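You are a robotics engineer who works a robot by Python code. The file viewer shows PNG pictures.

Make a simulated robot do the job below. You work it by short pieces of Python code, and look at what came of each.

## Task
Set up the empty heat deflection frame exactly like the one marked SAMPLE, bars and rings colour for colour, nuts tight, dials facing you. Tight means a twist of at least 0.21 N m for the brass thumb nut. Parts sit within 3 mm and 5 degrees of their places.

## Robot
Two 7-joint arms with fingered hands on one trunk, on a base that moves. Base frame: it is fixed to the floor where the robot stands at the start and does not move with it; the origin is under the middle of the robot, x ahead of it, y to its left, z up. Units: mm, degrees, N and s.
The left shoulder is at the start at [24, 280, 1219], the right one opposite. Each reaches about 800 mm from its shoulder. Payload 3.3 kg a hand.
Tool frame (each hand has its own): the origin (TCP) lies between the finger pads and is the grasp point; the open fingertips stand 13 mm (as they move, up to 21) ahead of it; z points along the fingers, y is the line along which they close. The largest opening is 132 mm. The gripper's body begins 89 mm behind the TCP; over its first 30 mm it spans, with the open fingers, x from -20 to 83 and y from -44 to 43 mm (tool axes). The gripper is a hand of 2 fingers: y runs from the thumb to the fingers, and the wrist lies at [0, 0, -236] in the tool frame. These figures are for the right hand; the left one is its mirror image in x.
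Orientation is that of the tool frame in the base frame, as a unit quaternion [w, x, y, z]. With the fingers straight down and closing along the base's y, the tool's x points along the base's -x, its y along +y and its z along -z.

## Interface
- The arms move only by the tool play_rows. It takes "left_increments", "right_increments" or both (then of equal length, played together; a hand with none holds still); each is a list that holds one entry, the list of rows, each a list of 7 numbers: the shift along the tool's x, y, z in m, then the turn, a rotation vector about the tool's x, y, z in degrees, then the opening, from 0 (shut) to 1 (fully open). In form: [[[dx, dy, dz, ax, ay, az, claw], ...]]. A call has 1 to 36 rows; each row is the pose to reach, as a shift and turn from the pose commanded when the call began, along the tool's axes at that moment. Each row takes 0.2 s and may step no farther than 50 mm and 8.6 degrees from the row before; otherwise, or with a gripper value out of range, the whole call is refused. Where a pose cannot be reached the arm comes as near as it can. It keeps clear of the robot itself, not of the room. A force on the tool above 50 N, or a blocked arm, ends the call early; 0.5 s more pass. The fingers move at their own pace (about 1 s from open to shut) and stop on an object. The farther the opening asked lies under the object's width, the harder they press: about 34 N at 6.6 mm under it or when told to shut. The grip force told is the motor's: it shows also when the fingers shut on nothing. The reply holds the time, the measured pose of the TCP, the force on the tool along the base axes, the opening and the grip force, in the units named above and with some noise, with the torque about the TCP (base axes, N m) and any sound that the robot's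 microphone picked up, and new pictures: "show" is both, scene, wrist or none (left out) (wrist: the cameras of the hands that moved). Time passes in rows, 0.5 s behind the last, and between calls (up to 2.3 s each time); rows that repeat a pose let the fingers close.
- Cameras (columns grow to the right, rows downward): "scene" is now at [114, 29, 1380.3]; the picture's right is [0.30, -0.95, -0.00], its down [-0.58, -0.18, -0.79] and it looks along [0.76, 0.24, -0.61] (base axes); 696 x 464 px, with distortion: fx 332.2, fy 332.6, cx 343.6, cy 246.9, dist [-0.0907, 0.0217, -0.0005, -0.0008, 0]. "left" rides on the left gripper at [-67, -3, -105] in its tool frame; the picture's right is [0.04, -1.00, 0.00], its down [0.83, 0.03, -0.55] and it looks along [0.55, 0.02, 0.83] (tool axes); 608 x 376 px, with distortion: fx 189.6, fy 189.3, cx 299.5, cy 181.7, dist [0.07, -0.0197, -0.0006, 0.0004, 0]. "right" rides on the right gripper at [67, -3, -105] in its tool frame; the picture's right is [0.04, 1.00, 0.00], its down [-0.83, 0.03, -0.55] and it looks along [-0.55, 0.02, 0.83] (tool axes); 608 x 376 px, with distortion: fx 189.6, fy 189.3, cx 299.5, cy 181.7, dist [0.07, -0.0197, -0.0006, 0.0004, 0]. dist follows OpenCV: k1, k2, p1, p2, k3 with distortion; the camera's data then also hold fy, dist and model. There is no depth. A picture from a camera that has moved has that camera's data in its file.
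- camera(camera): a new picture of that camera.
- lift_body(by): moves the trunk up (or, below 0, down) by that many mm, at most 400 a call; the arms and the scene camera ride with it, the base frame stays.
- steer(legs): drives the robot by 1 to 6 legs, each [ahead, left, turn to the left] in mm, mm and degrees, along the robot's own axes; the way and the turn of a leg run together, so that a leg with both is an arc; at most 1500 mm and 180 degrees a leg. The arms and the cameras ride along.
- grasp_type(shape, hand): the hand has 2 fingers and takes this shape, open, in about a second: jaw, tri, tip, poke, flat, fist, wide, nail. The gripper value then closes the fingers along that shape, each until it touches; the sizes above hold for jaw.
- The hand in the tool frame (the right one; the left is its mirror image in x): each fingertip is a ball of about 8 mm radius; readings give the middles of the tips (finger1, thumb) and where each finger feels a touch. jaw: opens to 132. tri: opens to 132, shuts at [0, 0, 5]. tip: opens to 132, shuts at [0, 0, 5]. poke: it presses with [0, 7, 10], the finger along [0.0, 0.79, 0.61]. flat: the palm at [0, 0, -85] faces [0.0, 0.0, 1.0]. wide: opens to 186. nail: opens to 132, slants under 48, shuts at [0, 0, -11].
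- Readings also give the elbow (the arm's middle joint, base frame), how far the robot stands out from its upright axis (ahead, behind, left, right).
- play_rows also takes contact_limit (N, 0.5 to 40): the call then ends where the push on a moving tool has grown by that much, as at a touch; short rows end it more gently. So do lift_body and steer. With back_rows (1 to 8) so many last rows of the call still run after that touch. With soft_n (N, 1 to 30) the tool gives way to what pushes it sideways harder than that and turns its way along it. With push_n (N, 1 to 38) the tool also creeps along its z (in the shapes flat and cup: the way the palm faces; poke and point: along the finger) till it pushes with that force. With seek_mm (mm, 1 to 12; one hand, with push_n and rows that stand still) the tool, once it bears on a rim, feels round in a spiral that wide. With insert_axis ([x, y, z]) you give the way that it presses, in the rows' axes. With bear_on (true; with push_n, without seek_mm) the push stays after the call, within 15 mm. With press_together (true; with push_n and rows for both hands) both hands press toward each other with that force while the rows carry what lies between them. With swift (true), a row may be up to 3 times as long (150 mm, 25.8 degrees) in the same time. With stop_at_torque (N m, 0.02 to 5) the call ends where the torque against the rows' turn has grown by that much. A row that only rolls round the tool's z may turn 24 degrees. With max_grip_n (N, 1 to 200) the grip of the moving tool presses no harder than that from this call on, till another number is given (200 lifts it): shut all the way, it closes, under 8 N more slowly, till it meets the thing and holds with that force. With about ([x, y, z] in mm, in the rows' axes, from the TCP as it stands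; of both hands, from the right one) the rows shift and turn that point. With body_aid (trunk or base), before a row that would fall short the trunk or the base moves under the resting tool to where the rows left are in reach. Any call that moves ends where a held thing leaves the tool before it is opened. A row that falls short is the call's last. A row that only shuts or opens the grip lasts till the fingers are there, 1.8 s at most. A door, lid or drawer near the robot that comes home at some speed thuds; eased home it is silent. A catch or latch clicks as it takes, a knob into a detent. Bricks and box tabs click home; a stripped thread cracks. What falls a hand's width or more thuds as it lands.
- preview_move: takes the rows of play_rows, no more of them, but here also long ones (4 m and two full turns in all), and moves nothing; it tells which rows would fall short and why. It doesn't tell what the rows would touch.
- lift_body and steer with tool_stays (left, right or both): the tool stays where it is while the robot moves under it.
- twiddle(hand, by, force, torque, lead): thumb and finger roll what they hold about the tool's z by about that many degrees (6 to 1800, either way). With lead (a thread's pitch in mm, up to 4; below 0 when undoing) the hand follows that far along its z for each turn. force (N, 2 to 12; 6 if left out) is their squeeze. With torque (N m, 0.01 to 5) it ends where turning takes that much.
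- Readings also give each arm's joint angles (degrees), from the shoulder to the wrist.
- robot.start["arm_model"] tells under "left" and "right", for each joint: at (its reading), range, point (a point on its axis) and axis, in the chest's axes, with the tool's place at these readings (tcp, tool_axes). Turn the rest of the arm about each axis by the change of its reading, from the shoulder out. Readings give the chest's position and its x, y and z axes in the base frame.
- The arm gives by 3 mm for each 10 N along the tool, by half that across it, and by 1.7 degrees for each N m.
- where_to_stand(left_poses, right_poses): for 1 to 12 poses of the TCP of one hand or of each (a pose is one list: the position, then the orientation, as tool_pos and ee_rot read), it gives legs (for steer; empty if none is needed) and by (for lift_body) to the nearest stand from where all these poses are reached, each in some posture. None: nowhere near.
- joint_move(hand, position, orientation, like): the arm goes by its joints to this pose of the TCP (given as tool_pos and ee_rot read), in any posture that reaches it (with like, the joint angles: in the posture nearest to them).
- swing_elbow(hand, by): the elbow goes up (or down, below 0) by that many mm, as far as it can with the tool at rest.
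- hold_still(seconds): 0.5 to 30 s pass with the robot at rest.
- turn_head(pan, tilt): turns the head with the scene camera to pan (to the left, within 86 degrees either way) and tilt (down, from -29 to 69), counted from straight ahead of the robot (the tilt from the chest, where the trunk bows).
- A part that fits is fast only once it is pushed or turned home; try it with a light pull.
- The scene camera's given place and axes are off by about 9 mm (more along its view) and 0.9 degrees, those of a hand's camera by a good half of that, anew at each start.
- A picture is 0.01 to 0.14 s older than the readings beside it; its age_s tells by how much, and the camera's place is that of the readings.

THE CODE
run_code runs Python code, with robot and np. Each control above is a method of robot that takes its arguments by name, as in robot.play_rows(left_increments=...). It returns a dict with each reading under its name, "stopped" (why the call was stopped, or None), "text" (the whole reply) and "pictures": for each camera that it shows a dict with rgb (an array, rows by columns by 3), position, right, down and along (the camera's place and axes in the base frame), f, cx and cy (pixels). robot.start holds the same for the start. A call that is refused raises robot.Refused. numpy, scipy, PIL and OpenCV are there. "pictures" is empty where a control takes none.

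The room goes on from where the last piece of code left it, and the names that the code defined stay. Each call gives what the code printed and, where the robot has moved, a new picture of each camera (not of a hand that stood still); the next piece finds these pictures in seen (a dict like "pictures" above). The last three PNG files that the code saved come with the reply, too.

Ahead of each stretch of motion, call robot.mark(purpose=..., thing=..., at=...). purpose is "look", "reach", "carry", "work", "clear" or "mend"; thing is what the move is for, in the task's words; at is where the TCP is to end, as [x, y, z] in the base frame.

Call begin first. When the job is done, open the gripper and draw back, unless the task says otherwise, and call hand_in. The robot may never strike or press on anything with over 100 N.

Request:
begin()

```text
The code runs in /workdir/runs/start0.
time: 0.0
left_tool_pos: [377.6, 159.1, 1139.4]
left_ee_rot: [0.0, 0.0, 1.0, 0.0]
left_contact_force: [0.1, 0.2, -0.2]
left_torque: [0.0, 0.02, 0.03]
left_opening: 131.7
left_finger_force: 0.0
left_shape: jaw
left_fingertips: [[0.1, 73.9, 4.6], [-0.1, -75.3, 5.1]]
left_joint angles: [137.7, 13.1, -109.3, 90.4, -83.7, 44.8, -108.1]
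left_elbow: [231.5, 319.2, 1422.8]
right_tool_pos: [382.9, -143.5, 1131.0]
right_ee_rot: [-0.001, 0.0, 1.0, -0.002]
right_contact_force: [0.1, 0.3, 0.7]
right_torque: [-0.01, 0.02, 0.03]
right_opening: 132.1
right_finger_force: 0.1
right_shape: jaw
right_fingertips: [[-0.2, 73.5, 5.4], [-0.1, -73.7, 5.0]]
right_joint angles: [135.8, 10.1, -108.7, 87.3, -83.7, 43.9, 72.2]
right_elbow: [238.3, -307.0, 1415.6]
trunk travel left (down, up): [-500.0, 261.0]
robot x, y, heading: [-2.6, -2.6, 0.2]
stands out: [469.0, 280.0, 386.0, 370.0]
chest position: [8.0, -0.5, 1219.0]
chest axes: [[0.9997, 0.0, -0.0234], [0.0, 1.0, -0.0001], [0.0234, 0.0001, 0.9997]]
head pan, tilt: [17.3, 37.2]
at 0 s; pictures: scene, right, left
```

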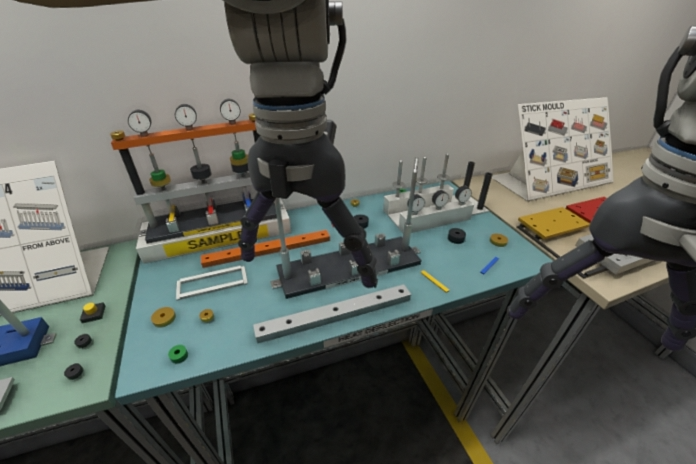

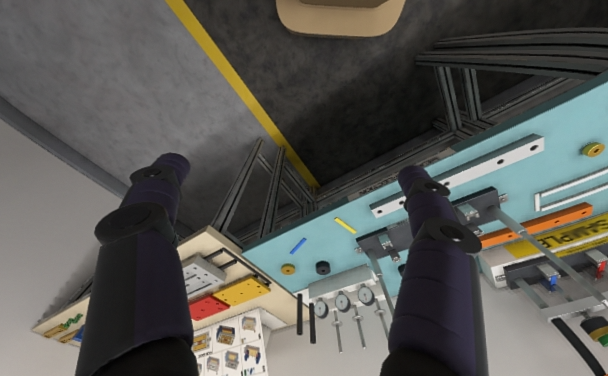

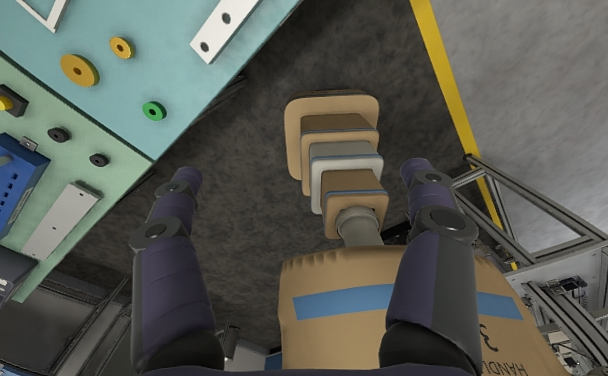

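```python
import numpy as np, cv2, json
from PIL import Image
print(robot.start.keys())
for k,v in robot.start['pictures'].items():
    print(k,{a:(b if a!='rgb' else b.shape) for a,b in v.items()})
print(robot.start['arm_model'])
def crop(pic,x0,y0,x1,y1,s,name):
    im=pic['rgb'][y0:y1,x0:x1]
    im=cv2.resize(im,None,fx=s,fy=s,interpolation=cv2.INTER_CUBIC)
    Image.fromarray(im).save(name)
p=robot.start['pictures']['scene']
crop(p,90,80,330,290,5,'a.png')
crop(p,240,140,540,360,4,'b.png')
print([m for m in dir(robot) if not m.startswith('_')])
```

```text
dict_keys(['stopped', 'text', 'time', 'left_tool_pos', 'left_ee_rot', 'left_contact_force', 'left_torque', 'left_opening', 'left_finger_force', 'left_shape', 'left_fingertips', 'left_joint angles', 'left_elbow', 'right_tool_pos', 'right_ee_rot', 'right_contact_force', 'right_torque', 'right_opening', 'right_finger_force', 'right_shape', 'right_fingertips', 'right_joint angles', 'right_elbow', 'trunk travel left (down, up)', 'robot x, y, heading', 'stands out', 'chest position', 'chest axes', 'head pan, tilt', 'pictures', 'arm_model'])
scene {'position': array([ 114. ,   29. , 1380.3]), 'right': array([ 0.297 , -0.9549, -0.001 ]), 'down': array([-0.58  , -0.1795, -0.7946]), 'along': array([ 0.7586,  0.2366, -0.6071]), 'f': 332.2, 'cx': 343.6, 'cy': 246.9, 'fy': 332.6, 'dist': array([-0.0907,  0.0217, -0.0005, -0.0008,  0.    ]), 'model': 'radial', 'age_s': 0.07, 'rgb': (464, 696, 3)}
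right {'position': array([ 318.1, -145.3, 1237. ]), 'right': array([-3.980e-02,  9.992e-01, -8.000e-04]), 'down': array([0.8342, 0.0337, 0.5504]), 'along': array([ 0.55  ,  0.0213, -0.8349]), 'f': 189.6, 'cx': 299.5, 'cy': 181.7, 'fy': 189.3, 'dist': array([ 0.07  , -0.0197, -0.0006,  0.0004,  0.    ]), 'model': 'radial', 'age_s': 0.078, 'rgb': (376, 608, 3)}
left {'position': array([ 443.7,  157.9, 1244. ]), 'right': array([-4.070e-02, -9.992e-01,  8.000e-04]), 'down': array([-0.8326,  0.0344,  0.5529]), 'along': array([-0.5524,  0.0218, -0.8333]), 'f': 189.6, 'cx': 299.5, 'cy': 181.7, 'fy': 189.3, 'dist': array([ 0.07  , -0.0197, -0.0006,  0.0004,  0.    ]), 'model': 'radial', 'age_s': 0.064, 'rgb': (376, 608, 3)}
{'left': {'at': [137.69, 13.13, -109.27, 90.43, -83.71, 44.8, -108.08], 'range': [[-66.0, 170.0], [-23.0, 147.0], [-147.0, 147.0], [2.0, 144.0], [-84.0, 84.0], [-115.0, 115.0], [-172.0, 172.0]], 'point': [[15.4, 214.0, 0.9], [15.4, 280.1, 0.9], [72.5, 299.9, 64.1], [216.5, 320.2, 209.6], [311.1, 144.0, 216.6], [359.8, 159.5, 167.7], [361.2, 159.5, 112.7]], 'axis': [[0.0, -1.0, -0.0001], [-0.7421, -0.0001, 0.6703], [-0.6528, -0.227, -0.7227], [0.6502, 0.3215, -0.6883], [-0.6557, -0.22, -0.7222], [-0.3102, 0.9507, -0.008], [-0.0265, -0.0002, 0.9996]], 'slides': [False, False, False, False, False, False, False], 'tcp': [366.0, 159.6, -68.6], 'tool_axes': [[-0.9996, 0.0, -0.0265], [0.0, 1.0, 0.0002], [0.0265, 0.0002, -0.9996]]}, 'right': {'at': [135.75, 10.13, -108.68, 87.31, -83.72, 43.94, 72.23], 'range': [[-66.0, 170.0], [-23.0, 147.0], [-147.0, 147.0], [2.0, 144.0], [-84.0, 84.0], [-115.0, 115.0], [-172.0, 172.0]], 'point': [[15.4, -214.3, 0.9], [15.4, -280.3, 0.9], [75.2, -295.7, 62.7], [224.5, -305.2, 204.0], [318.2, -128.5, 210.4], [366.3, -143.6, 160.7],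 [367.7, -143.6, 105.7]], 'axis': [[0.0, -1.0, -0.0001], [0.7189, 0.0001, -0.6951], [0.6843, -0.1759, 0.7077], [-0.6419, 0.3152, 0.699], [0.6673, -0.2194, 0.7117], [0.3053, 0.9522, 0.0073], [0.0262, -0.0007, -0.9997]], 'slides': [False, False, False, False, False, False, False], 'tcp': [372.5, -143.7, -75.6], 'tool_axes': [[-0.9997, 0.0002, -0.0262], [0.0002, 1.0, -0.0007], [0.0262, -0.0007, -0.9997]]}}
['Refused', 'start']
at 0 s; pictures: a.png, b.png
```

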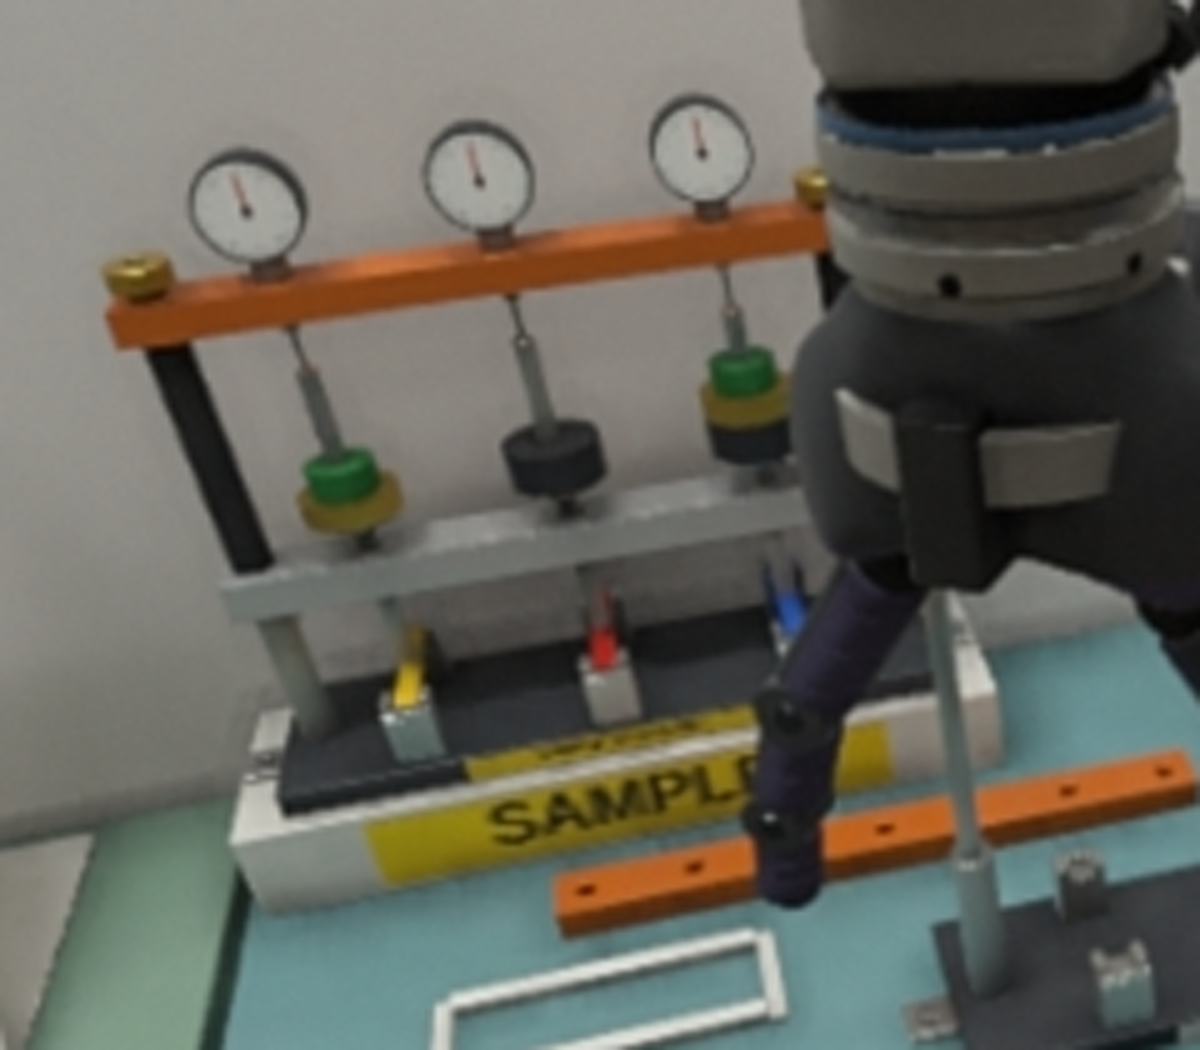

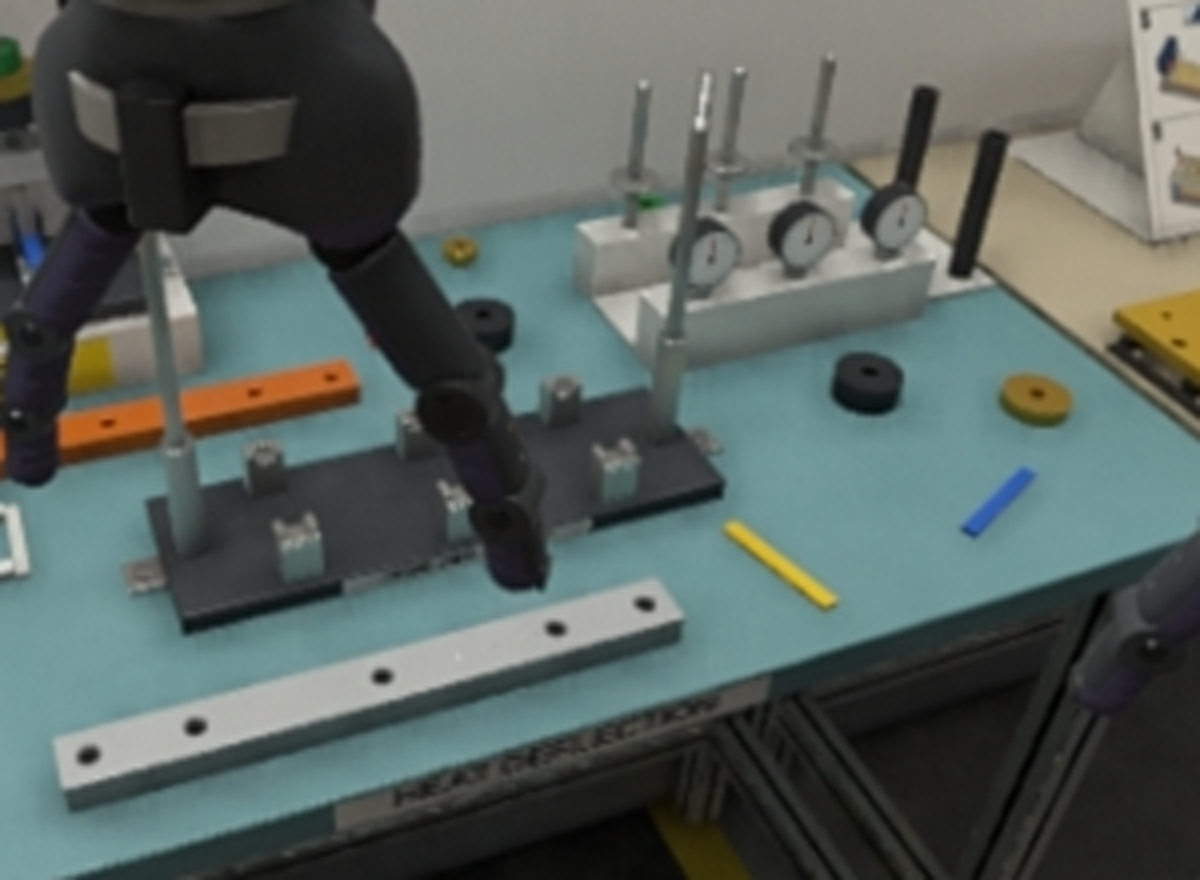

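```python
from scipy.spatial.transform import Rotation as Rot
from scipy.optimize import least_squares
np.set_printoptions(precision=2,suppress=True,linewidth=160)
def Kof(p): return np.array([[p['f'],0,p['cx']],[0,p.get('fy',p['f']),p['cy']],[0,0,1.]])
def Rof(p):
    R=np.array([p['right'],p['down'],p['along']],float).T
    u,s,vt=np.linalg.svd(R); return u@vt
def ray(p,uv):
    n=cv2.undistortPointsIter(np.array(uv,float).reshape(-1,1,2),Kof(p),np.array(p['dist'],float),None,None,(cv2.TERM_CRITERIA_COUNT|cv2.TERM_CRITERIA_EPS,50,1e-9)).reshape(-1,2)
    d=np.c_[n,np.ones(len(n))]@Rof(p).T
    d/=np.linalg.norm(d,axis=1)[:,None]
    return d[0] if np.ndim(uv)==1 else d
def proj(p,X):
    X=np.array(X,float); Y=(X.reshape(-1,3)-p['position'])@Rof(p)
    x=Y[:,0]/Y[:,2]; y=Y[:,1]/Y[:,2]; k1,k2,p1,p2,k3=p['dist']; r2=x*x+y*y
    g=1+k1*r2+k2*r2*r2+k3*r2**3
    xd=x*g+2*p1*x*y+p2*(r2+2*x*x); yd=y*g+p1*(r2+2*y*y)+2*p2*x*y
    o=np.c_[p['f']*xd+p['cx'],p['fy']*yd+p['cy']]
    return o[0] if X.ndim==1 else o
def onz(p,uv,z):
    d=ray(p,uv); 
    if d.ndim==1: return p['position']+d*(z-p['position'][2])/d[2]
    return p['position']+d*((z-p['position'][2])/d[:,2])[:,None]
def tri(obs):
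    A=np.zeros((3,3));b=np.zeros(3)
    for p,uv in obs:
        d=ray(p,uv);M=np.eye(3)-np.outer(d,d);A+=M;b+=M@p['position']
    X=np.linalg.solve(A,b)
    return X,[np.round(proj(p,X)-uv,1).tolist() for p,uv in obs]
def crop(pic,x0,y0,x1,y1,s,name,grid=10,pts=None,gain=1.0):
    x0=max(0,int(x0));y0=max(0,int(y0));x1=int(x1);y1=int(y1)
    im=pic['rgb'][y0:y1,x0:x1].astype(np.float32)
    if gain!=1: im=255*(im/255)**(1/gain)
    im=np.clip(cv2.resize(im,None,fx=s,fy=s,interpolation=cv2.INTER_CUBIC),0,255).astype(np.uint8).copy()
    if grid:
        for x in range((x0//grid+1)*grid,x1,grid):
            X=int((x-x0+.5)*s); cv2.line(im,(X,0),(X,8),(255,255,0),1)
            if (x//grid)%2==0: cv2.putText(im,str(x),(X-12,20),0,0.4,(255,255,0),1)
        for y in range((y0//grid+1)*grid,y1,grid):
            Y=int((y-y0+.5)*s); cv2.line(im,(0,Y),(8,Y),(255,255,0),1)
            if (y//grid)%2==0: cv2.putText(im,str(y),(10,Y+4),0,0.4,(255,255,0),1)
    if pts is not None:
        for u,v in pts:
            cv2.circle(im,(int((u-x0+.5)*s),int((v-y0+.5)*s)),2,(255,0,255),-1)
    Image.fromarray(im).save(name)
S0=robot.start['pictures']['scene'];R0=robot.start['pictures']['right'];L0=robot.start['pictures']['left']
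print('green',tri([(S0,(177.5,352)),(L0,(153,109))]))
print('yel',tri([(S0,(163,315.5)),(L0,(78,69))]))
print('nut',tri([(S0,(207,314)),(L0,(121,46)),(R0,(594,149))]))
print('hole1',tri([(S0,(262,328.3)),(L0,(204.5,47)),(R0,(534,148))]))
print('yel2',tri([(S0,(498.7,238.5)),(R0,(288,269))]))
print('blk',tri([(S0,(457,233)),(R0,(323,267))]))
crop(R0,230,120,608,376,3,'a.png')
crop(L0,0,0,300,260,4,'b.png')
```

```text
green (array([364.66, 433.94, 860.15]), [[-0.9, -0.5], [1.1, -0.2]])
yel (array([429.95, 524.46, 860.01]), [[-1.0, -0.9], [2.3, -0.1]])
nut (array([456.49, 427.77, 874.85]), [[-0.9, -2.2], [1.8, 1.5], [-2.2, -0.7]])
hole1 (array([453.78, 299.18, 883.5 ]), [[-1.0, -2.6], [1.2, 0.7], [-1.7, -1.6]])
yel2 (array([ 923.75, -160.5 ,  859.02]), [[-0.1, 0.5], [-0.0, 0.5]])
blk (array([892.6 , -46.39, 871.28]), [[-0.3, 1.4], [0.0, 1.3]])
at 0 s; pictures: a.png, b.png
```

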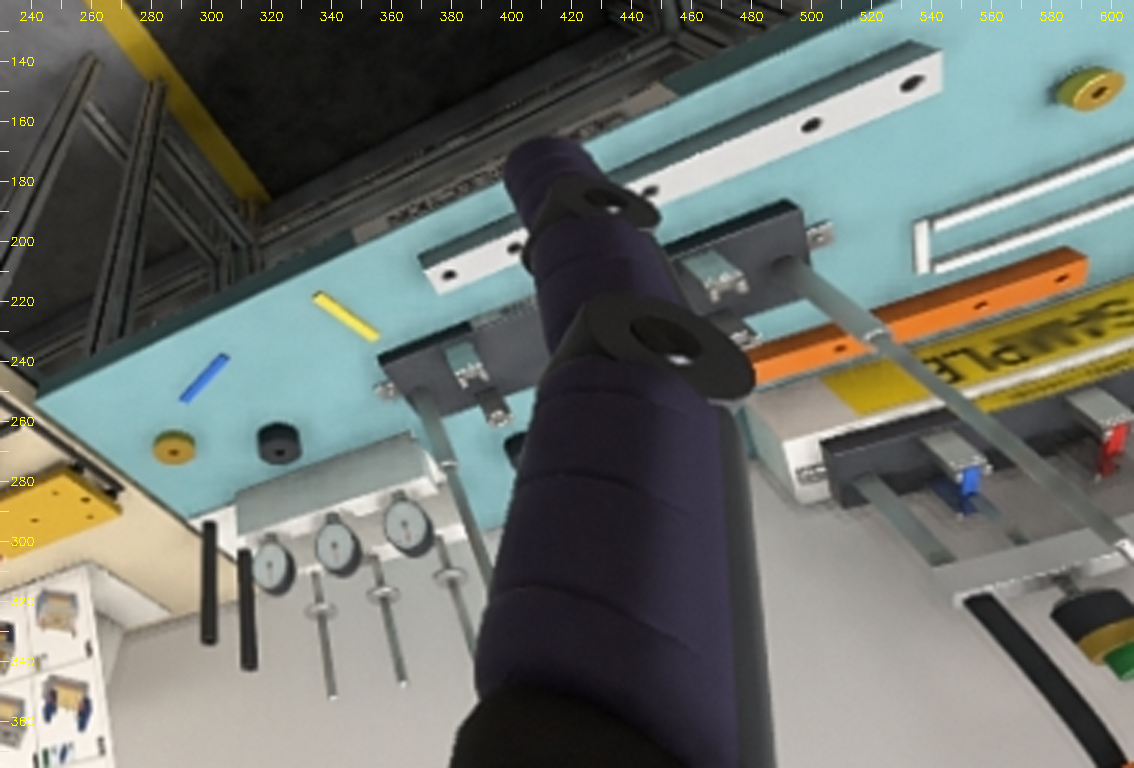

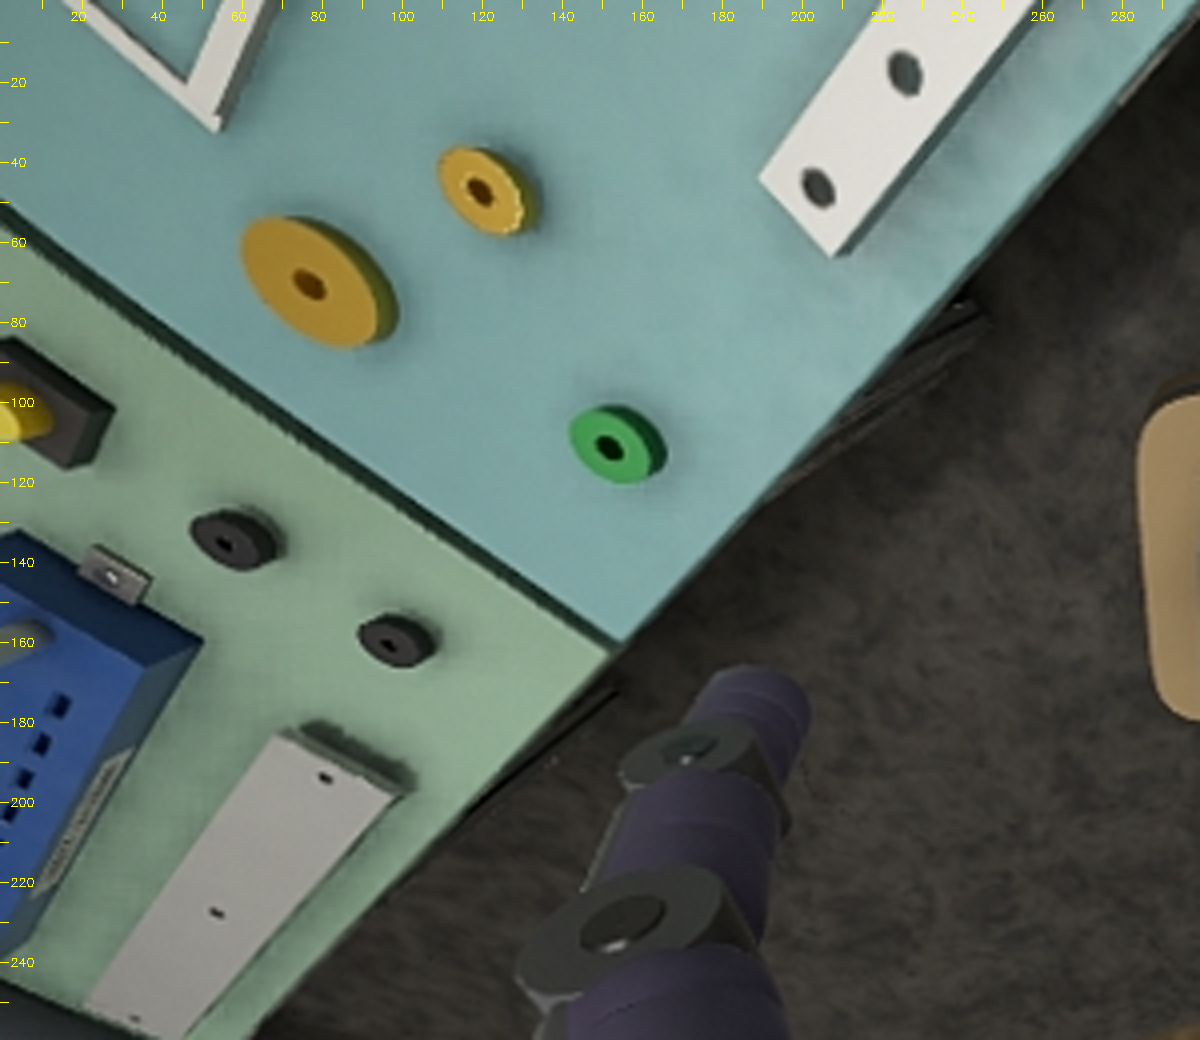

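```python
ZT=852
for n,uv,z in [('FL',(115,398),ZT),('FR',(551,264),ZT),('BL',(138,241),ZT),('BR',(449,180),ZT),('edge mid',(320,342),ZT),
  ('postL',(287,277),ZT+12),('postR',(406,248),ZT+12),('gh1',(262,328.5),ZT+16),('gh5',(401,291),ZT+16),('o1',(207,258),ZT+16),('o5',(323,234.5),ZT+16),
  ('nut2',(355,202),ZT+10),('blk2',(361,219),ZT+16),('ybar',(435,281),ZT+3),('bbar',(489.5,265.5),ZT+3),('sleeve',(480,208),ZT+5),('sampleFL',(143,262),ZT),('sampleFR',(290,231),ZT)]:
    print(n,onz(S0,uv,z))
# top view
def topview(p,z,x0,x1,y0,y1,s,name):
    xs=np.arange(x1,x0,-1/s); ys=np.arange(y1,y0,-1/s)
    X,Y=np.meshgrid(xs,ys,indexing='ij')
    uv=proj(p,np.c_[X.ravel(),Y.ravel(),np.full(X.size,z)]).reshape(X.shape+(2,)).astype(np.float32)
    im=cv2.remap(p['rgb'],uv[...,0],uv[...,1],cv2.INTER_CUBIC)
    if name: Image.fromarray(im).save(name)
    return im
topview(S0,ZT,200,1300,-400,900,0.8,'a.png');
```

```text
FL [254.5  480.62 852.  ]
FR [ 861.29 -289.02  852.  ]
BL [630.85 787.74 852.  ]
BR [1266.75  -11.21  852.  ]
edge mid [474.24 188.95 852.  ]
postL [612.1  320.54 864.  ]
postR [801.85  76.37 864.  ]
gh1 [458.74 302.39 868.  ]
gh5 [640.45  62.66 868.  ]
o1 [611.21 537.37 868.  ]
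o5 [789.87 297.39 868.  ]
nut2 [992.73 265.5  862.  ]
blk2 [893.97 220.09 868.  ]
ybar [708.94  -6.79 855.  ]
bbar [ 804.61 -132.74  855.  ]
sleeve [1084.54 -114.84  857.  ]
sampleFL [562.23 704.25 852.  ]
sampleFR [799.66 400.07 852.  ]
at 0 s; pictures: a.png
```

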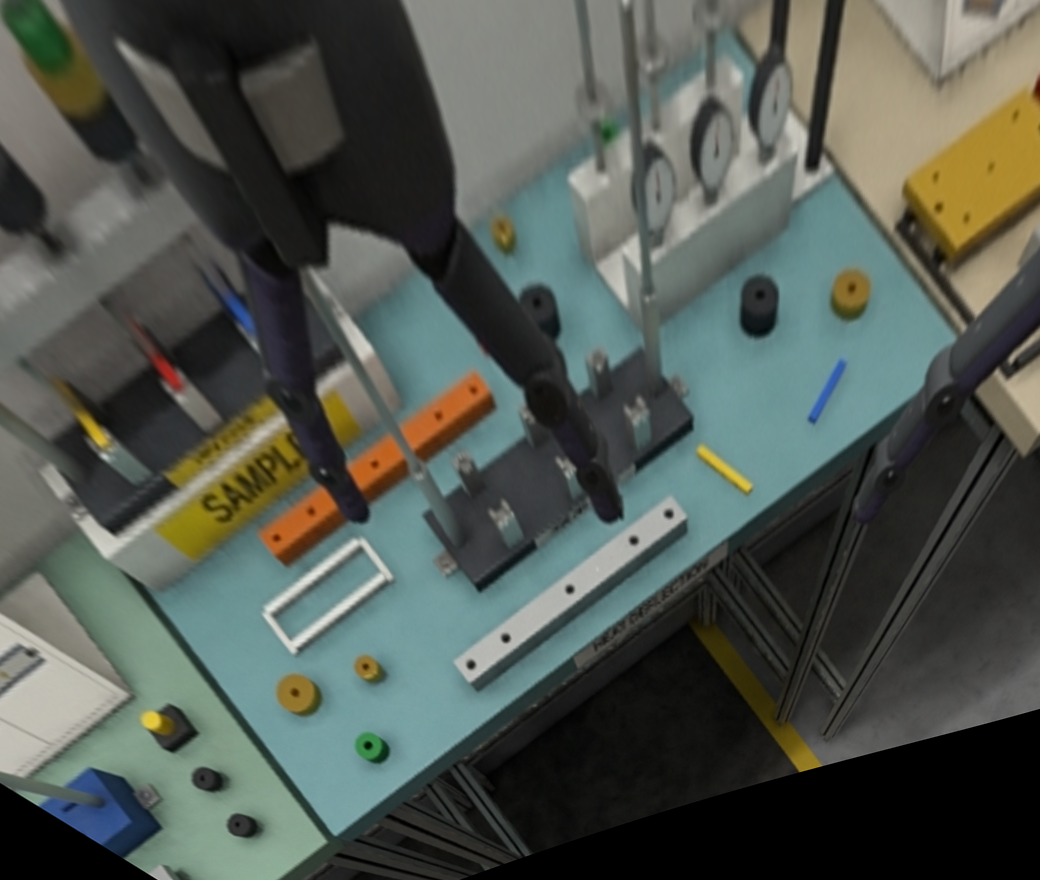

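```python
def vert_h(p,uv,xy):
    d=ray(p,uv);o=p['position'];t=((np.array(xy)-o[:2])@d[:2])/(d[:2]@d[:2]);X=o+t*d
    return X
print('post top',vert_h(S0,(416.5,158),(802,76)),'shoulder',vert_h(S0,(408,225),(802,76)))
print('post shoulder L',tri([(S0,(284,250)),(R0,(521,231))]))
print('sleeve top',tri([(S0,(488.5,173.5)),(R0,(299,334))]),tri([(S0,(471.5,162.5)),(R0,(312,342.5))]))
print('rod tops',tri([(S0,(447,154.5)),(R0,(340.5,351.5))]),tri([(S0,(424.7,157.5)),(R0,(364,347.5))]))
print('dials',tri([(S0,(465,195)),(R0,(319,308))]),tri([(S0,(441.5,199)),(R0,(341,302))]),tri([(S0,(417.5,204)),(R0,(364.5,295))]))
for z in (0,100,200,300): print(z,onz(R0,(340,36),z),onz(L0,(333,96),z),onz(L0,(286,110),z),onz(R0,(404,10),z))
th=np.radians(38.2); U=np.array([np.cos(th),np.sin(th),0]);V=np.array([-np.sin(th),np.cos(th),0])
def toT(X): X=np.array(X,float);return np.array([X@U,X@V,X[2]])
def quat(R): q=Rot.from_matrix(R).as_quat();return [q[3],q[0],q[1],q[2]]
def Rq(q): return Rot.from_quat([q[1],q[2],q[3],q[0]]).as_matrix()
Rz=lambda a:Rot.from_euler('z',a,degrees=True).as_matrix()
Rx=lambda a:Rot.from_euler('x',a,degrees=True).as_matrix()
Ry=lambda a:Rot.from_euler('y',a,degrees=True).as_matrix()
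D0=np.diag([-1.,1,-1])
Rd=Rz(38.2)@D0
r=robot.where_to_stand(left_poses=[[612,320,1120]+quat(Rd),[707,198,890]+quat(Rd),[430,524,860]+quat(Rd)],right_poses=[[802,76,1120]+quat(Rd),[707,198,890]+quat(Rd),[923,-160,860]+quat(Rd)])
print(r['text'])
```

```text
post top [ 801.68   80.27 1105.09] shoulder [801.76  79.33 933.88]
post shoulder L (array([605.74, 314.17, 951.34]), [[0.1, -1.0], [-0.4, -1.1]])
sleeve top (array([1098.08, -115.25,  970.2 ]), [[0.5, -0.7], [0.3, -0.9]]) (array([1169.7 ,  -66.69,  968.88]), [[0.5, -0.7], [0.3, -0.9]])
rod tops (array([1093.54,   13.92, 1012.94]), [[0.4, -0.6], [0.2, -0.8]]) (array([1038.69,   74.22, 1017.44]), [[0.4, -0.9], [0.1, -1.1]])
dials (array([1007.2 ,  -54.28,  933.77]), [[0.2, -0.4], [0.1, -0.5]]) (array([956.35,   9.09, 937.32]), [[0.2, -0.6], [0.1, -0.6]]) (array([901.98,  68.96, 941.26]), [[0.2, -0.7], [0.0, -0.8]])
0 [240.66  55.68   0.  ] [226.48 -34.82   0.  ] [159.84 252.84   0.  ] [139.12 341.45   0.  ]
100 [246.92  39.43 100.  ] [243.94 -19.32 100.  ] [182.66 245.21 100.  ] [153.59 302.1  100.  ]
200 [253.18  23.18 200.  ] [261.4   -3.83 200.  ] [205.48 237.58 200.  ] [168.06 262.75 200.  ]
300 [259.44   6.94 300.  ] [278.86  11.66 300.  ] [228.3  229.94 300.  ] [182.53 223.4  300.  ]
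legs: [[375.0, 0.0, 0.0], [0.0, 0.0, 30.0]]
by: -100.0
at 0 s; pictures: scene
```

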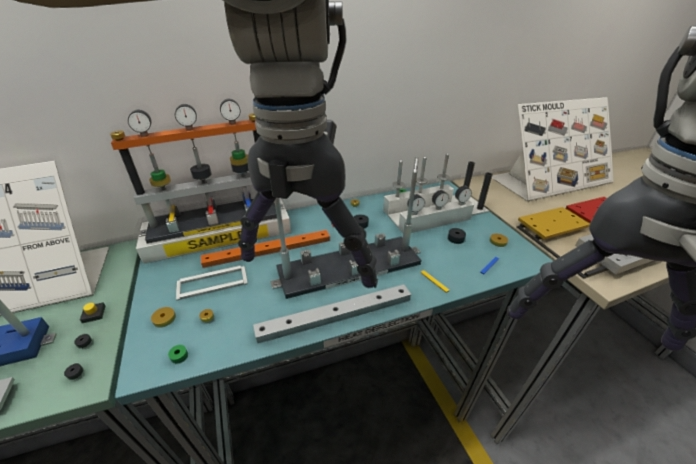

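```python
AM=robot.start['arm_model']
def fk(h,q,full=False):
    m=AM[h];R=np.eye(3);t=np.zeros(3);pts=[];axs=[]
    for i in range(7):
        a=np.array(m['axis'][i]);a=a/np.linalg.norm(a);p=np.array(m['point'][i])
        pts.append(R@p+t);axs.append(R@a)
        Ri=Rot.from_rotvec(a*np.radians(q[i]-m['at'][i])).as_matrix()
        t=R@(p-Ri@p)+t;R=R@Ri
    P=R@np.array(m['tcp'])+t;Rt=R@np.array(m['tool_axes']).T
    return (P,Rt,np.array(pts),np.array(axs)) if full else (P,Rt)
def ik(h,P,R,q0=None,n=1,marg=3):
    m=AM[h];lo=np.array(m['range'])[:,0]+marg;hi=np.array(m['range'])[:,1]-marg
    best=None;rng=np.random.default_rng(0)
    for k in range(n):
        q=np.array(m['at'] if q0 is None else q0,float) if k==0 else rng.uniform(lo,hi)
        q=np.clip(q,lo,hi)
        for it in range(120):
            p,r,pts,axs=fk(h,q,True)
            e=np.r_[P-p,200*Rot.from_matrix(R@r.T).as_rotvec()]
            if np.linalg.norm(e)<0.2:break
            J=np.r_[np.cross(axs,p-pts).T,200*axs.T]
            w=np.ones(7)
            for _ in range(3):
                Jw=J*w;dq=np.degrees(Jw.T@np.linalg.solve(Jw@Jw.T+100*np.eye(6),e))
                bad=((q>=hi-1e-6)&(dq>0))|((q<=lo+1e-6)&(dq<0))
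                if not bad.any():break
                w[bad]=0
            dq*=min(1,15/max(1e-9,np.abs(dq).max()));q=np.clip(q+dq,lo,hi)
        er=np.linalg.norm(e)
        if best is None or er<best[0]:best=(er,q)
        if er<0.5:break
    return best
for h in('left','right'):
    p,r,pts,axs=fk(h,AM[h]['at'],True);print(h,np.linalg.norm(pts[3]-pts[1]),np.linalg.norm(pts[5]-pts[3]),np.linalg.norm(p-pts[5]))
    m=[np.linalg.norm((lambda o:o[2][5]-o[2][1])(fk(h,[90,20,0,e,0,0,0],True))) for e in (2,10,20,30,60,90,120,144)];print(np.round(m))
for uv in [(355,193),(348,157),(341,130),(360,215),(390,305),(390,258)]:
    d=ray(L0,uv);t=-L0['position'][1]/d[1];print(uv,L0['position']+t*d)
for n,X in dict(frame=(707,198,0),rod3=(1093,14,0),rod2=(1039,74,0),dial3=(1007,-54,0),dial1=(902,69,0),sl1=(1098,-115,0),sl2=(1170,-67,0),nut2=(993,265,0),nut1=(456,428,0),g1=(365,434,0),y1=(430,524,0),y2=(924,-160,0),b1=(893,-46,0),b2=(894,220,0),ybar=(709,-7,0),bbar=(805,-133,0),gray=(550,182,0),orange=(700,417,0),green2=onz(S0,(402,190.5),ZT+14)).items(): print(n,toT(X)[:2])
crop(S0,100,290,560,464,2.5,'a.png',gain=1.8)
crop(L0,260,70,560,376,3,'b.png',gain=1.3)
```

```text
left 292.58316766348673 219.35129359089726 236.3813444415612
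[561. 563. 561. 556. 513. 436. 330. 228.]
right 292.56183961685775 219.3095757143313 236.3813444415612
[561. 563. 561. 556. 513. 436. 330. 228.]
(355, 193) [ 80.48   0.   770.39]
(348, 157) [140.29   0.   640.42]
(341, 130) [184.07   0.   484.32]
(360, 215) [ 54.37   0.   840.4 ]
(390, 305) [  29.02    0.   1060.49]
(390, 258) [ 113.82    0.   1018.46]
frame [ 678.05 -281.62]
rod3 [ 867.6  -664.92]
rod2 [ 862.27 -584.37]
dial3 [ 757.96 -665.17]
dial1 [ 751.51 -503.58]
sl1 [ 791.75 -769.39]
sl2 [ 878.02 -776.19]
nut2 [ 944.23 -405.83]
nut1 [623.03  54.35]
g1 [555.23 115.34]
y1 [661.96 145.87]
y2 [ 627.19 -697.15]
b1 [ 673.32 -588.39]
b2 [ 838.61 -379.97]
ybar [ 552.84 -443.95]
bbar [ 550.37 -602.34]
gray [ 544.77 -197.1 ]
orange [ 807.98 -105.18]
green2 [ 953.28 -576.85]
at 0 s; pictures: a.png, b.png
```

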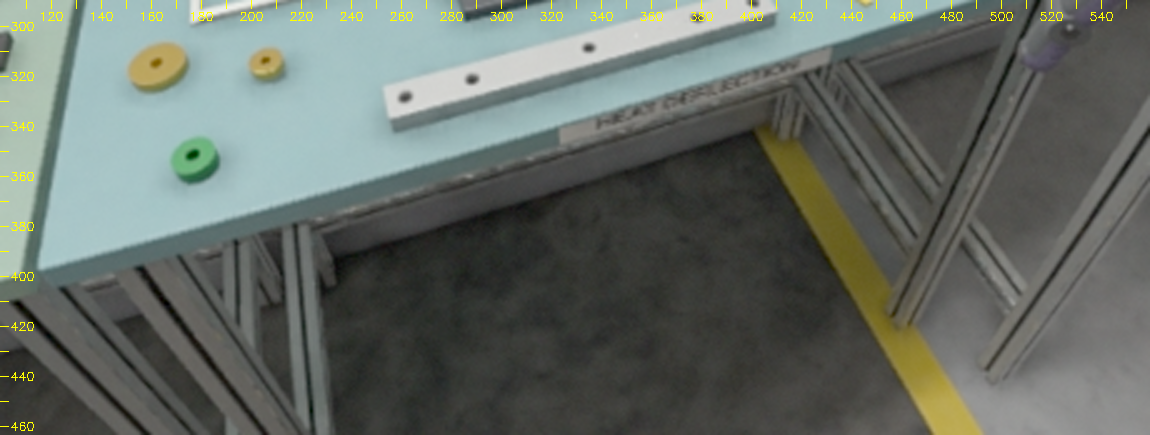

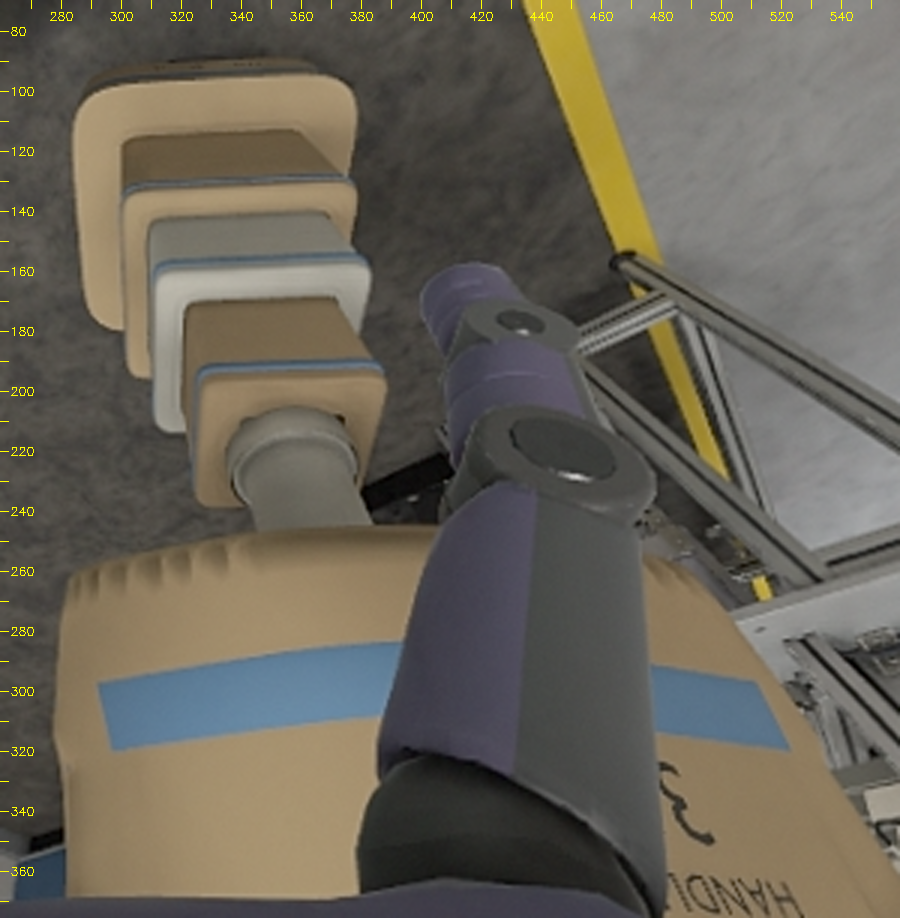

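```python
for i in range(3):
    r=robot.camera(camera='scene'); print(r['text'][:900]); print(r['pictures']['scene']['position'],r['pictures']['scene']['along'])
items=dict(ybar=('right',553,-444,856,0),bbar=('right',550,-602,856,0),red=('right',845,-320,856,0),st1=('right',678,-181,890,0),grayL=('left',545,-197,860,90),grayR=('right',545,-197,860,90),
 rod3=('right',868,-665,1000,0),rod3up=('right',868,-665,1100,0),sl2=('right',878,-776,960,0),nut2=('right',944,-406,858,0),g2=('right',953,-577,858,0),b2=('right',839,-380,860,0),
 orange=('left',808,-105,860,90),postL_R=('right',678,-131,1210,0),postL_L=('left',678,-131,1130,0),g1=('left',555,115,858,0),y1=('left',662,146,858,0))
def reach(u0,v0,hd,zc):
    out=[]
    for n,(h,u,v,z,yaw) in items.items():
        P=Rz(-hd)@np.array([u-u0,v-v0,z-zc])-np.array([8,0,0]);
        W=P+np.array([0,0,236]);S=np.array([15,280*(1 if h=='left' else -1),0])
        out.append(f"{n}:{np.linalg.norm(W-S):.0f}")
    print((u0,v0,hd,zc),' '.join(out))
for a in [(300,-290,0,1219),(340,-290,0,1219),(320,-260,8,1219),(350,-290,12,1180),(360,-290,20,1180)]: reach(*a)
```

```text
taken
[ 114.    29.  1380.3] [ 0.76  0.24 -0.61]
taken
[ 114.    29.  1380.3] [ 0.76  0.24 -0.61]
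taken
[ 114.    29.  1380.3] [ 0.76  0.24 -0.61]
(300, -290, 0, 1219) ybar:291 bbar:262 red:593 st1:535 grayL:315 grayR:451 rod3:553 rod3up:565 sl2:592 nut2:654 g2:642 b2:563 orange:509 postL_R:609 postL_L:403 g1:292 y1:394
(340, -290, 0, 1219) ybar:261 bbar:228 red:558 st1:509 grayL:288 grayR:433 rod3:514 rod3up:527 sl2:555 nut2:617 g2:603 b2:527 orange:471 postL_R:586 postL_L:368 g1:261 y1:360
(320, -260, 8, 1219) ybar:231 bbar:221 red:526 st1:470 grayL:347 grayR:394 rod3:504 rod3up:517 sl2:553 nut2:590 g2:586 b2:498 orange:534 postL_R:549 postL_L:430 g1:296 y1:400
(350, -290, 12, 1180) ybar:190 bbar:154 red:486 st1:455 grayL:308 grayR:389 rod3:453 rod3up:476 sl2:497 nut2:542 g2:530 b2:454 orange:509 postL_R:561 postL_L:426 g1:285 y1:391
(360, -290, 20, 1180) ybar:154 bbar:127 red:440 st1:419 grayL:325 grayR:365 rod3:412 rod3up:437 sl2:463 nut2:494 g2:484 b2:406 orange:536 postL_R:532 postL_L:448 g1:313 y1:420
at 0 s; pictures: none, as the robot has not moved
```

```python
from scipy.spatial.transform import Slerp
TH=38.2; RT=Rz(TH)   # table frame -> base frame
ST={'r':robot.start}; LOG=[]
def picT(p):
    q=dict(p)
    for k in('position','right','down','along'): q[k]=RT.T@np.array(p[k],float)
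    return q
def upd(r):
    if 'left_tool_pos' in r: ST['r']=r
    return r
def pose(h,r=None):
    r=r or ST['r']; return RT.T@np.array(r[h+'_tool_pos'],float),RT.T@Rq(r[h+'_ee_rot'])
def force(h,r=None):
    r=r or ST['r']; return RT.T@np.array(r[h+'_contact_force'],float)
def Rdown(yaw,tilt=0,az=0):
    # yaw about the vertical; then lean the fingers by tilt toward azimuth az (table frame)
    return Rz(az)@Ry(-tilt)@Rz(-az)@Rz(yaw)@D0
def yawof(R):
    M=R@D0.T; return Rot.from_matrix(M).as_euler('zyx',degrees=True)
CL={'left':1.0,'right':1.0}
def show(h,r=None):
    r=r or ST['r'];P,R=pose(h,r)
    print(h,'P',P,'yaw',yawof(R)[0].round(2),'zaxis',(R[:,2]*57.3)[:2],'F',force(h,r),'T',RT.T@np.array(r[h+'_torque']),'open',r[h+'_opening'],'grip',r[h+'_finger_force'],'q',np.round(r[h+'_joint angles']).astype(int).tolist(),'stop',r['stopped'])
def dense(P0,R0,c0,wps,blend=40):
    Ps=[P0];Rs=[R0];Cs=[c0]
    for w in wps:
        Ps.append(np.array(w[0],float));Rs.append(w[1] if len(w)>1 and w[1] is not None else Rs[-1]);Cs.append(w[2] if len(w)>2 and w[2] is not None else Cs[-1])
    n=len(Ps)-1;ts=np.linspace(0,n,200*n+1);Ps=np.array(Ps)
    lin=lambda t:np.array([np.interp(t,range(n+1),Ps[:,k]) for k in range(3)]).T
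    P=lin(ts)
    for i in range(1,n):
        a=min(.45,blend/max(1e-6,np.linalg.norm(Ps[i]-Ps[i-1])));b=min(.45,blend/max(1e-6,np.linalg.norm(Ps[i+1]-Ps[i])))
        m=(ts>=i-a)&(ts<=i+b);t=ts[m];s=np.where(t<i,.5*(t-(i-a))/a,.5+.5*(t-i)/b)[:,None]
        P[m]=(1-s)**2*lin(i-a)+2*s*(1-s)*Ps[i]+s*s*lin(i+b)
    R=Slerp(range(n+1),Rot.from_matrix(np.array(Rs)))(ts);C=np.interp(ts,range(n+1),Cs)
    return P,R,C
def mkrows(h,wps,v=40,w=7.5,blend=40,N=None,start=None,ease=True):
    P0,R0=start or pose(h)
    P,R,C=dense(P0,R0,CL[h],wps,blend)
    dp=np.linalg.norm(np.diff(P,axis=0),axis=1);da=np.degrees((R[1:]*R[:-1].inv()).magnitude())
    s=np.r_[0,np.cumsum(np.maximum(np.maximum(dp/v,da/w),np.abs(np.diff(C))/0.25)+1e-9)]
    def prof(n):
        k=np.arange(n)+.5;sp=np.minimum(1,np.minimum(k+.3,n-k+.1)/2.0) if ease else np.ones(n);return sp
    if N is None:
        N=1
        while prof(N).sum()<s[-1]:N+=1
    sp=prof(N);ss=np.cumsum(sp)/sp.sum()*s[-1];idx=np.interp(ss,s,np.arange(len(s)))
    Pi=np.array([np.interp(idx,np.arange(len(s)),P[:,k]) for k in range(3)]).T;Ri=Slerp(np.arange(len(s)),R)(np.clip(idx,0,len(s)-1));Ci=np.interp(idx,np.arange(len(s)),C)
    rows=np.c_[(Pi-P0)@R0/1000,np.degrees((Rot.from_matrix(R0).inv()*Ri).as_rotvec()),np.clip(Ci,0,1)]
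    return rows
def play(rows,hold=0,**kw):
    a={}
    for h,x in rows.items():
        x=np.array(x,float)
        if hold:x=np.r_[x,np.repeat(x[-1:],hold,0)]
        a[h+'_increments']=[x.tolist()]
    r=upd(robot.play_rows(**a,**kw))
    for h,x in rows.items(): CL[h]=float(np.array(x)[-1][6]);show(h,r)
    return r
def prev(rows):
    r=robot.preview_move(**{h+'_increments':[np.array(x).tolist()] for h,x in rows.items()});print('preview:',r['text']);return r
def both(wl,wr,**k):
    N=max(len(mkrows('left',wl,**k)),len(mkrows('right',wr,**k)))
    return {'left':mkrows('left',wl,N=N,**k),'right':mkrows('right',wr,N=N,**k)}
def mark(purpose,thing,at): robot.mark(purpose=purpose,thing=thing,at=[float(x) for x in RT@np.array(at,float)])
rows=both([(RT.T@[310,350,1165],RT.T@Rdown(135))],[(RT.T@[310,-350,1165],RT.T@Rdown(10))])
print(len(rows['left']));prev(rows)
```

```text
20
preview: every row is in reach
left fingertips at the last pose, as now bent (base frame): [[256.0, 298.0, 1160.0], [361.0, 404.0, 1160.0]]
right fingertips at the last pose, as now bent (base frame): [[296.0, -277.0, 1161.0], [322.0, -423.0, 1161.0]]
at 0 s; pictures: scene
```

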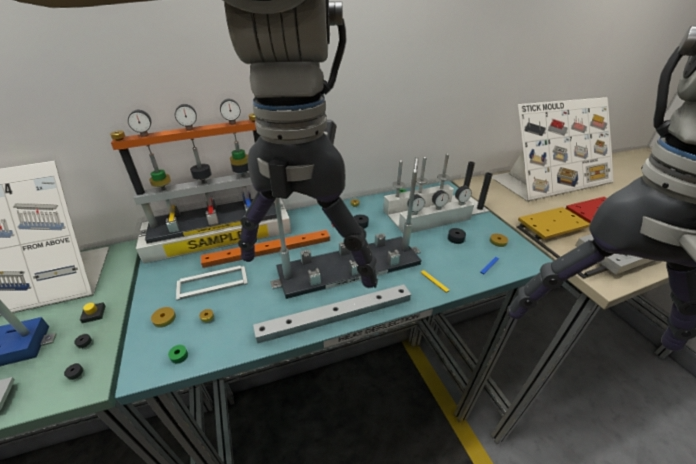

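```python
mark('reach','test bars',RT.T@[310,-350,1165])
r=play(rows)
print(r['text'])
```

```text
left P [ 460.07   85.62 1164.7 ] yaw 96.52 zaxis [-0.16  0.04] F [ 0.71  0.58 -0.6 ] T [ 0.01 -0.02  0.04] open 131.7 grip 0.0 q [164, 40, -135, 110, -85, 50, 6] stop None
right P [  27.3  -465.46 1164.7 ] yaw -28.33 zaxis [0.54 0.19] F [ 0.15  0.52 -0.4 ] T [-0.04 -0.02  0.01] open 132.1 grip 0.1 q [164, 39, -136, 111, -83, 50, 42] stop None
time: 5.1
left_tool_pos: [308.6, 351.8, 1164.7]
left_ee_rot: [0.001, 0.923, -0.385, -0.001]
left_contact_force: [0.2, 0.9, -0.6]
left_torque: [0.02, -0.01, 0.04]
left_opening: 131.7
left_finger_force: 0.0
left_shape: jaw
left_fingertips: [[0.1, 73.9, 4.6], [-0.1, -75.3, 5.1]]
left_joint angles: [163.8, 39.6, -135.4, 110.5, -84.9, 50.0, 5.6]
left_elbow: [115.3, 449.4, 1439.0]
right_tool_pos: [309.3, -348.9, 1164.7]
right_ee_rot: [0.003, -0.086, 0.996, 0.004]
right_contact_force: [-0.2, 0.5, -0.4]
right_torque: [-0.02, -0.04, 0.01]
right_opening: 132.1
right_finger_force: 0.1
right_shape: jaw
right_fingertips: [[-0.2, 73.5, 5.4], [-0.1, -73.7, 5.0]]
right_joint angles: [164.4, 39.4, -136.4, 110.8, -83.3, 50.1, 41.8]
right_elbow: [111.0, -451.0, 1437.5]
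left joints allow a turn about the tool's z of: [180.0, -160.0]
right joints allow a turn about the tool's z of: [130.0, -210.0]
trunk travel left (down, up): [-500.0, 261.0]
robot x, y, heading: [-2.6, -2.6, 0.2]
stands out: [374.0, 280.0, 525.0, 525.0]
chest position: [7.9, -0.7, 1217.3]
chest axes: [[0.9998, 0.0, -0.0223], [0.0, 1.0, 0.0], [0.0223, 0.0, 0.9998]]
head pan, tilt: [17.3, 37.2]
at 5 s; pictures: scene, right, left
```

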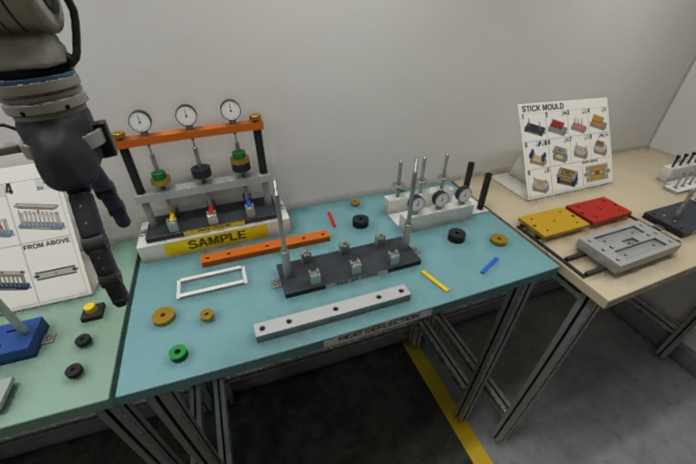

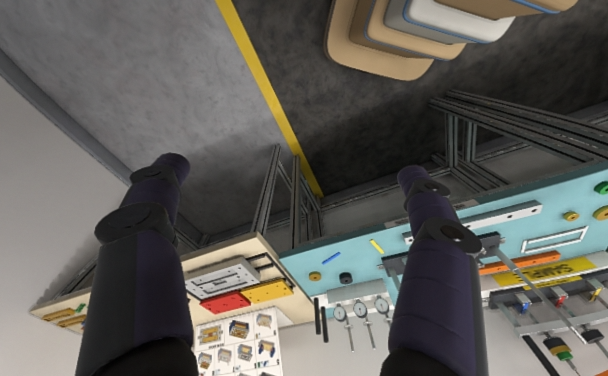

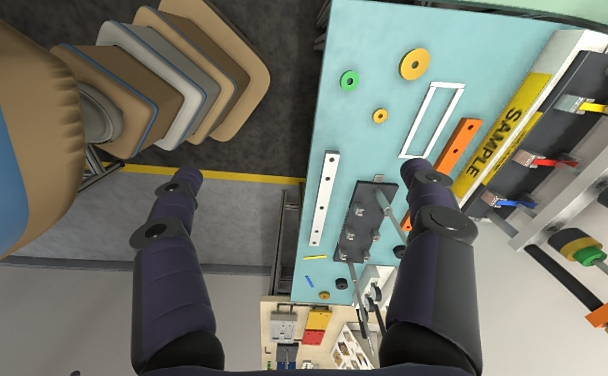

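```python
PICS={'S0':picT(S0),'R0':picT(R0),'L0':picT(L0)}
def snap(cam,n=4):
    ps=[robot.camera(camera=cam)['pictures'][cam] for i in range(n)]
    q=picT(ps[-1]); q['rgb']=np.mean([p['rgb'].astype(np.float32) for p in ps],0).round().astype(np.uint8)
    q['position']=np.mean([picT(p)['position'] for p in ps],0); q['cam']=cam
    if cam!='scene': q['tool']=pose(cam)
    else: q['head']=ST['r']['head pan, tilt']
    return q
for k,c in (('S0','scene'),('R0','right'),('L0','left')):
    PICS[k]['cam']=c
    if c!='scene':PICS[k]['tool']=pose(c,robot.start)
for k,c in (('S1','scene'),('R1','right'),('L1','left')): PICS[k]=snap(c)
S1=PICS['S1']
print(onz(S1,(329.5,212),855),onz(S1,(335,226.5),855))
crop(S1,105,90,300,270,6,'a.png',gain=1.2)
crop(S1,260,145,520,320,5,'b.png',gain=1.2)
crop(PICS['L1'],430,60,608,340,4,'c.png')
```

```text
[ 927.63 -314.75  855.  ] [ 847.54 -303.71  855.  ]
at 5 s; pictures: a.png, b.png, c.png
```

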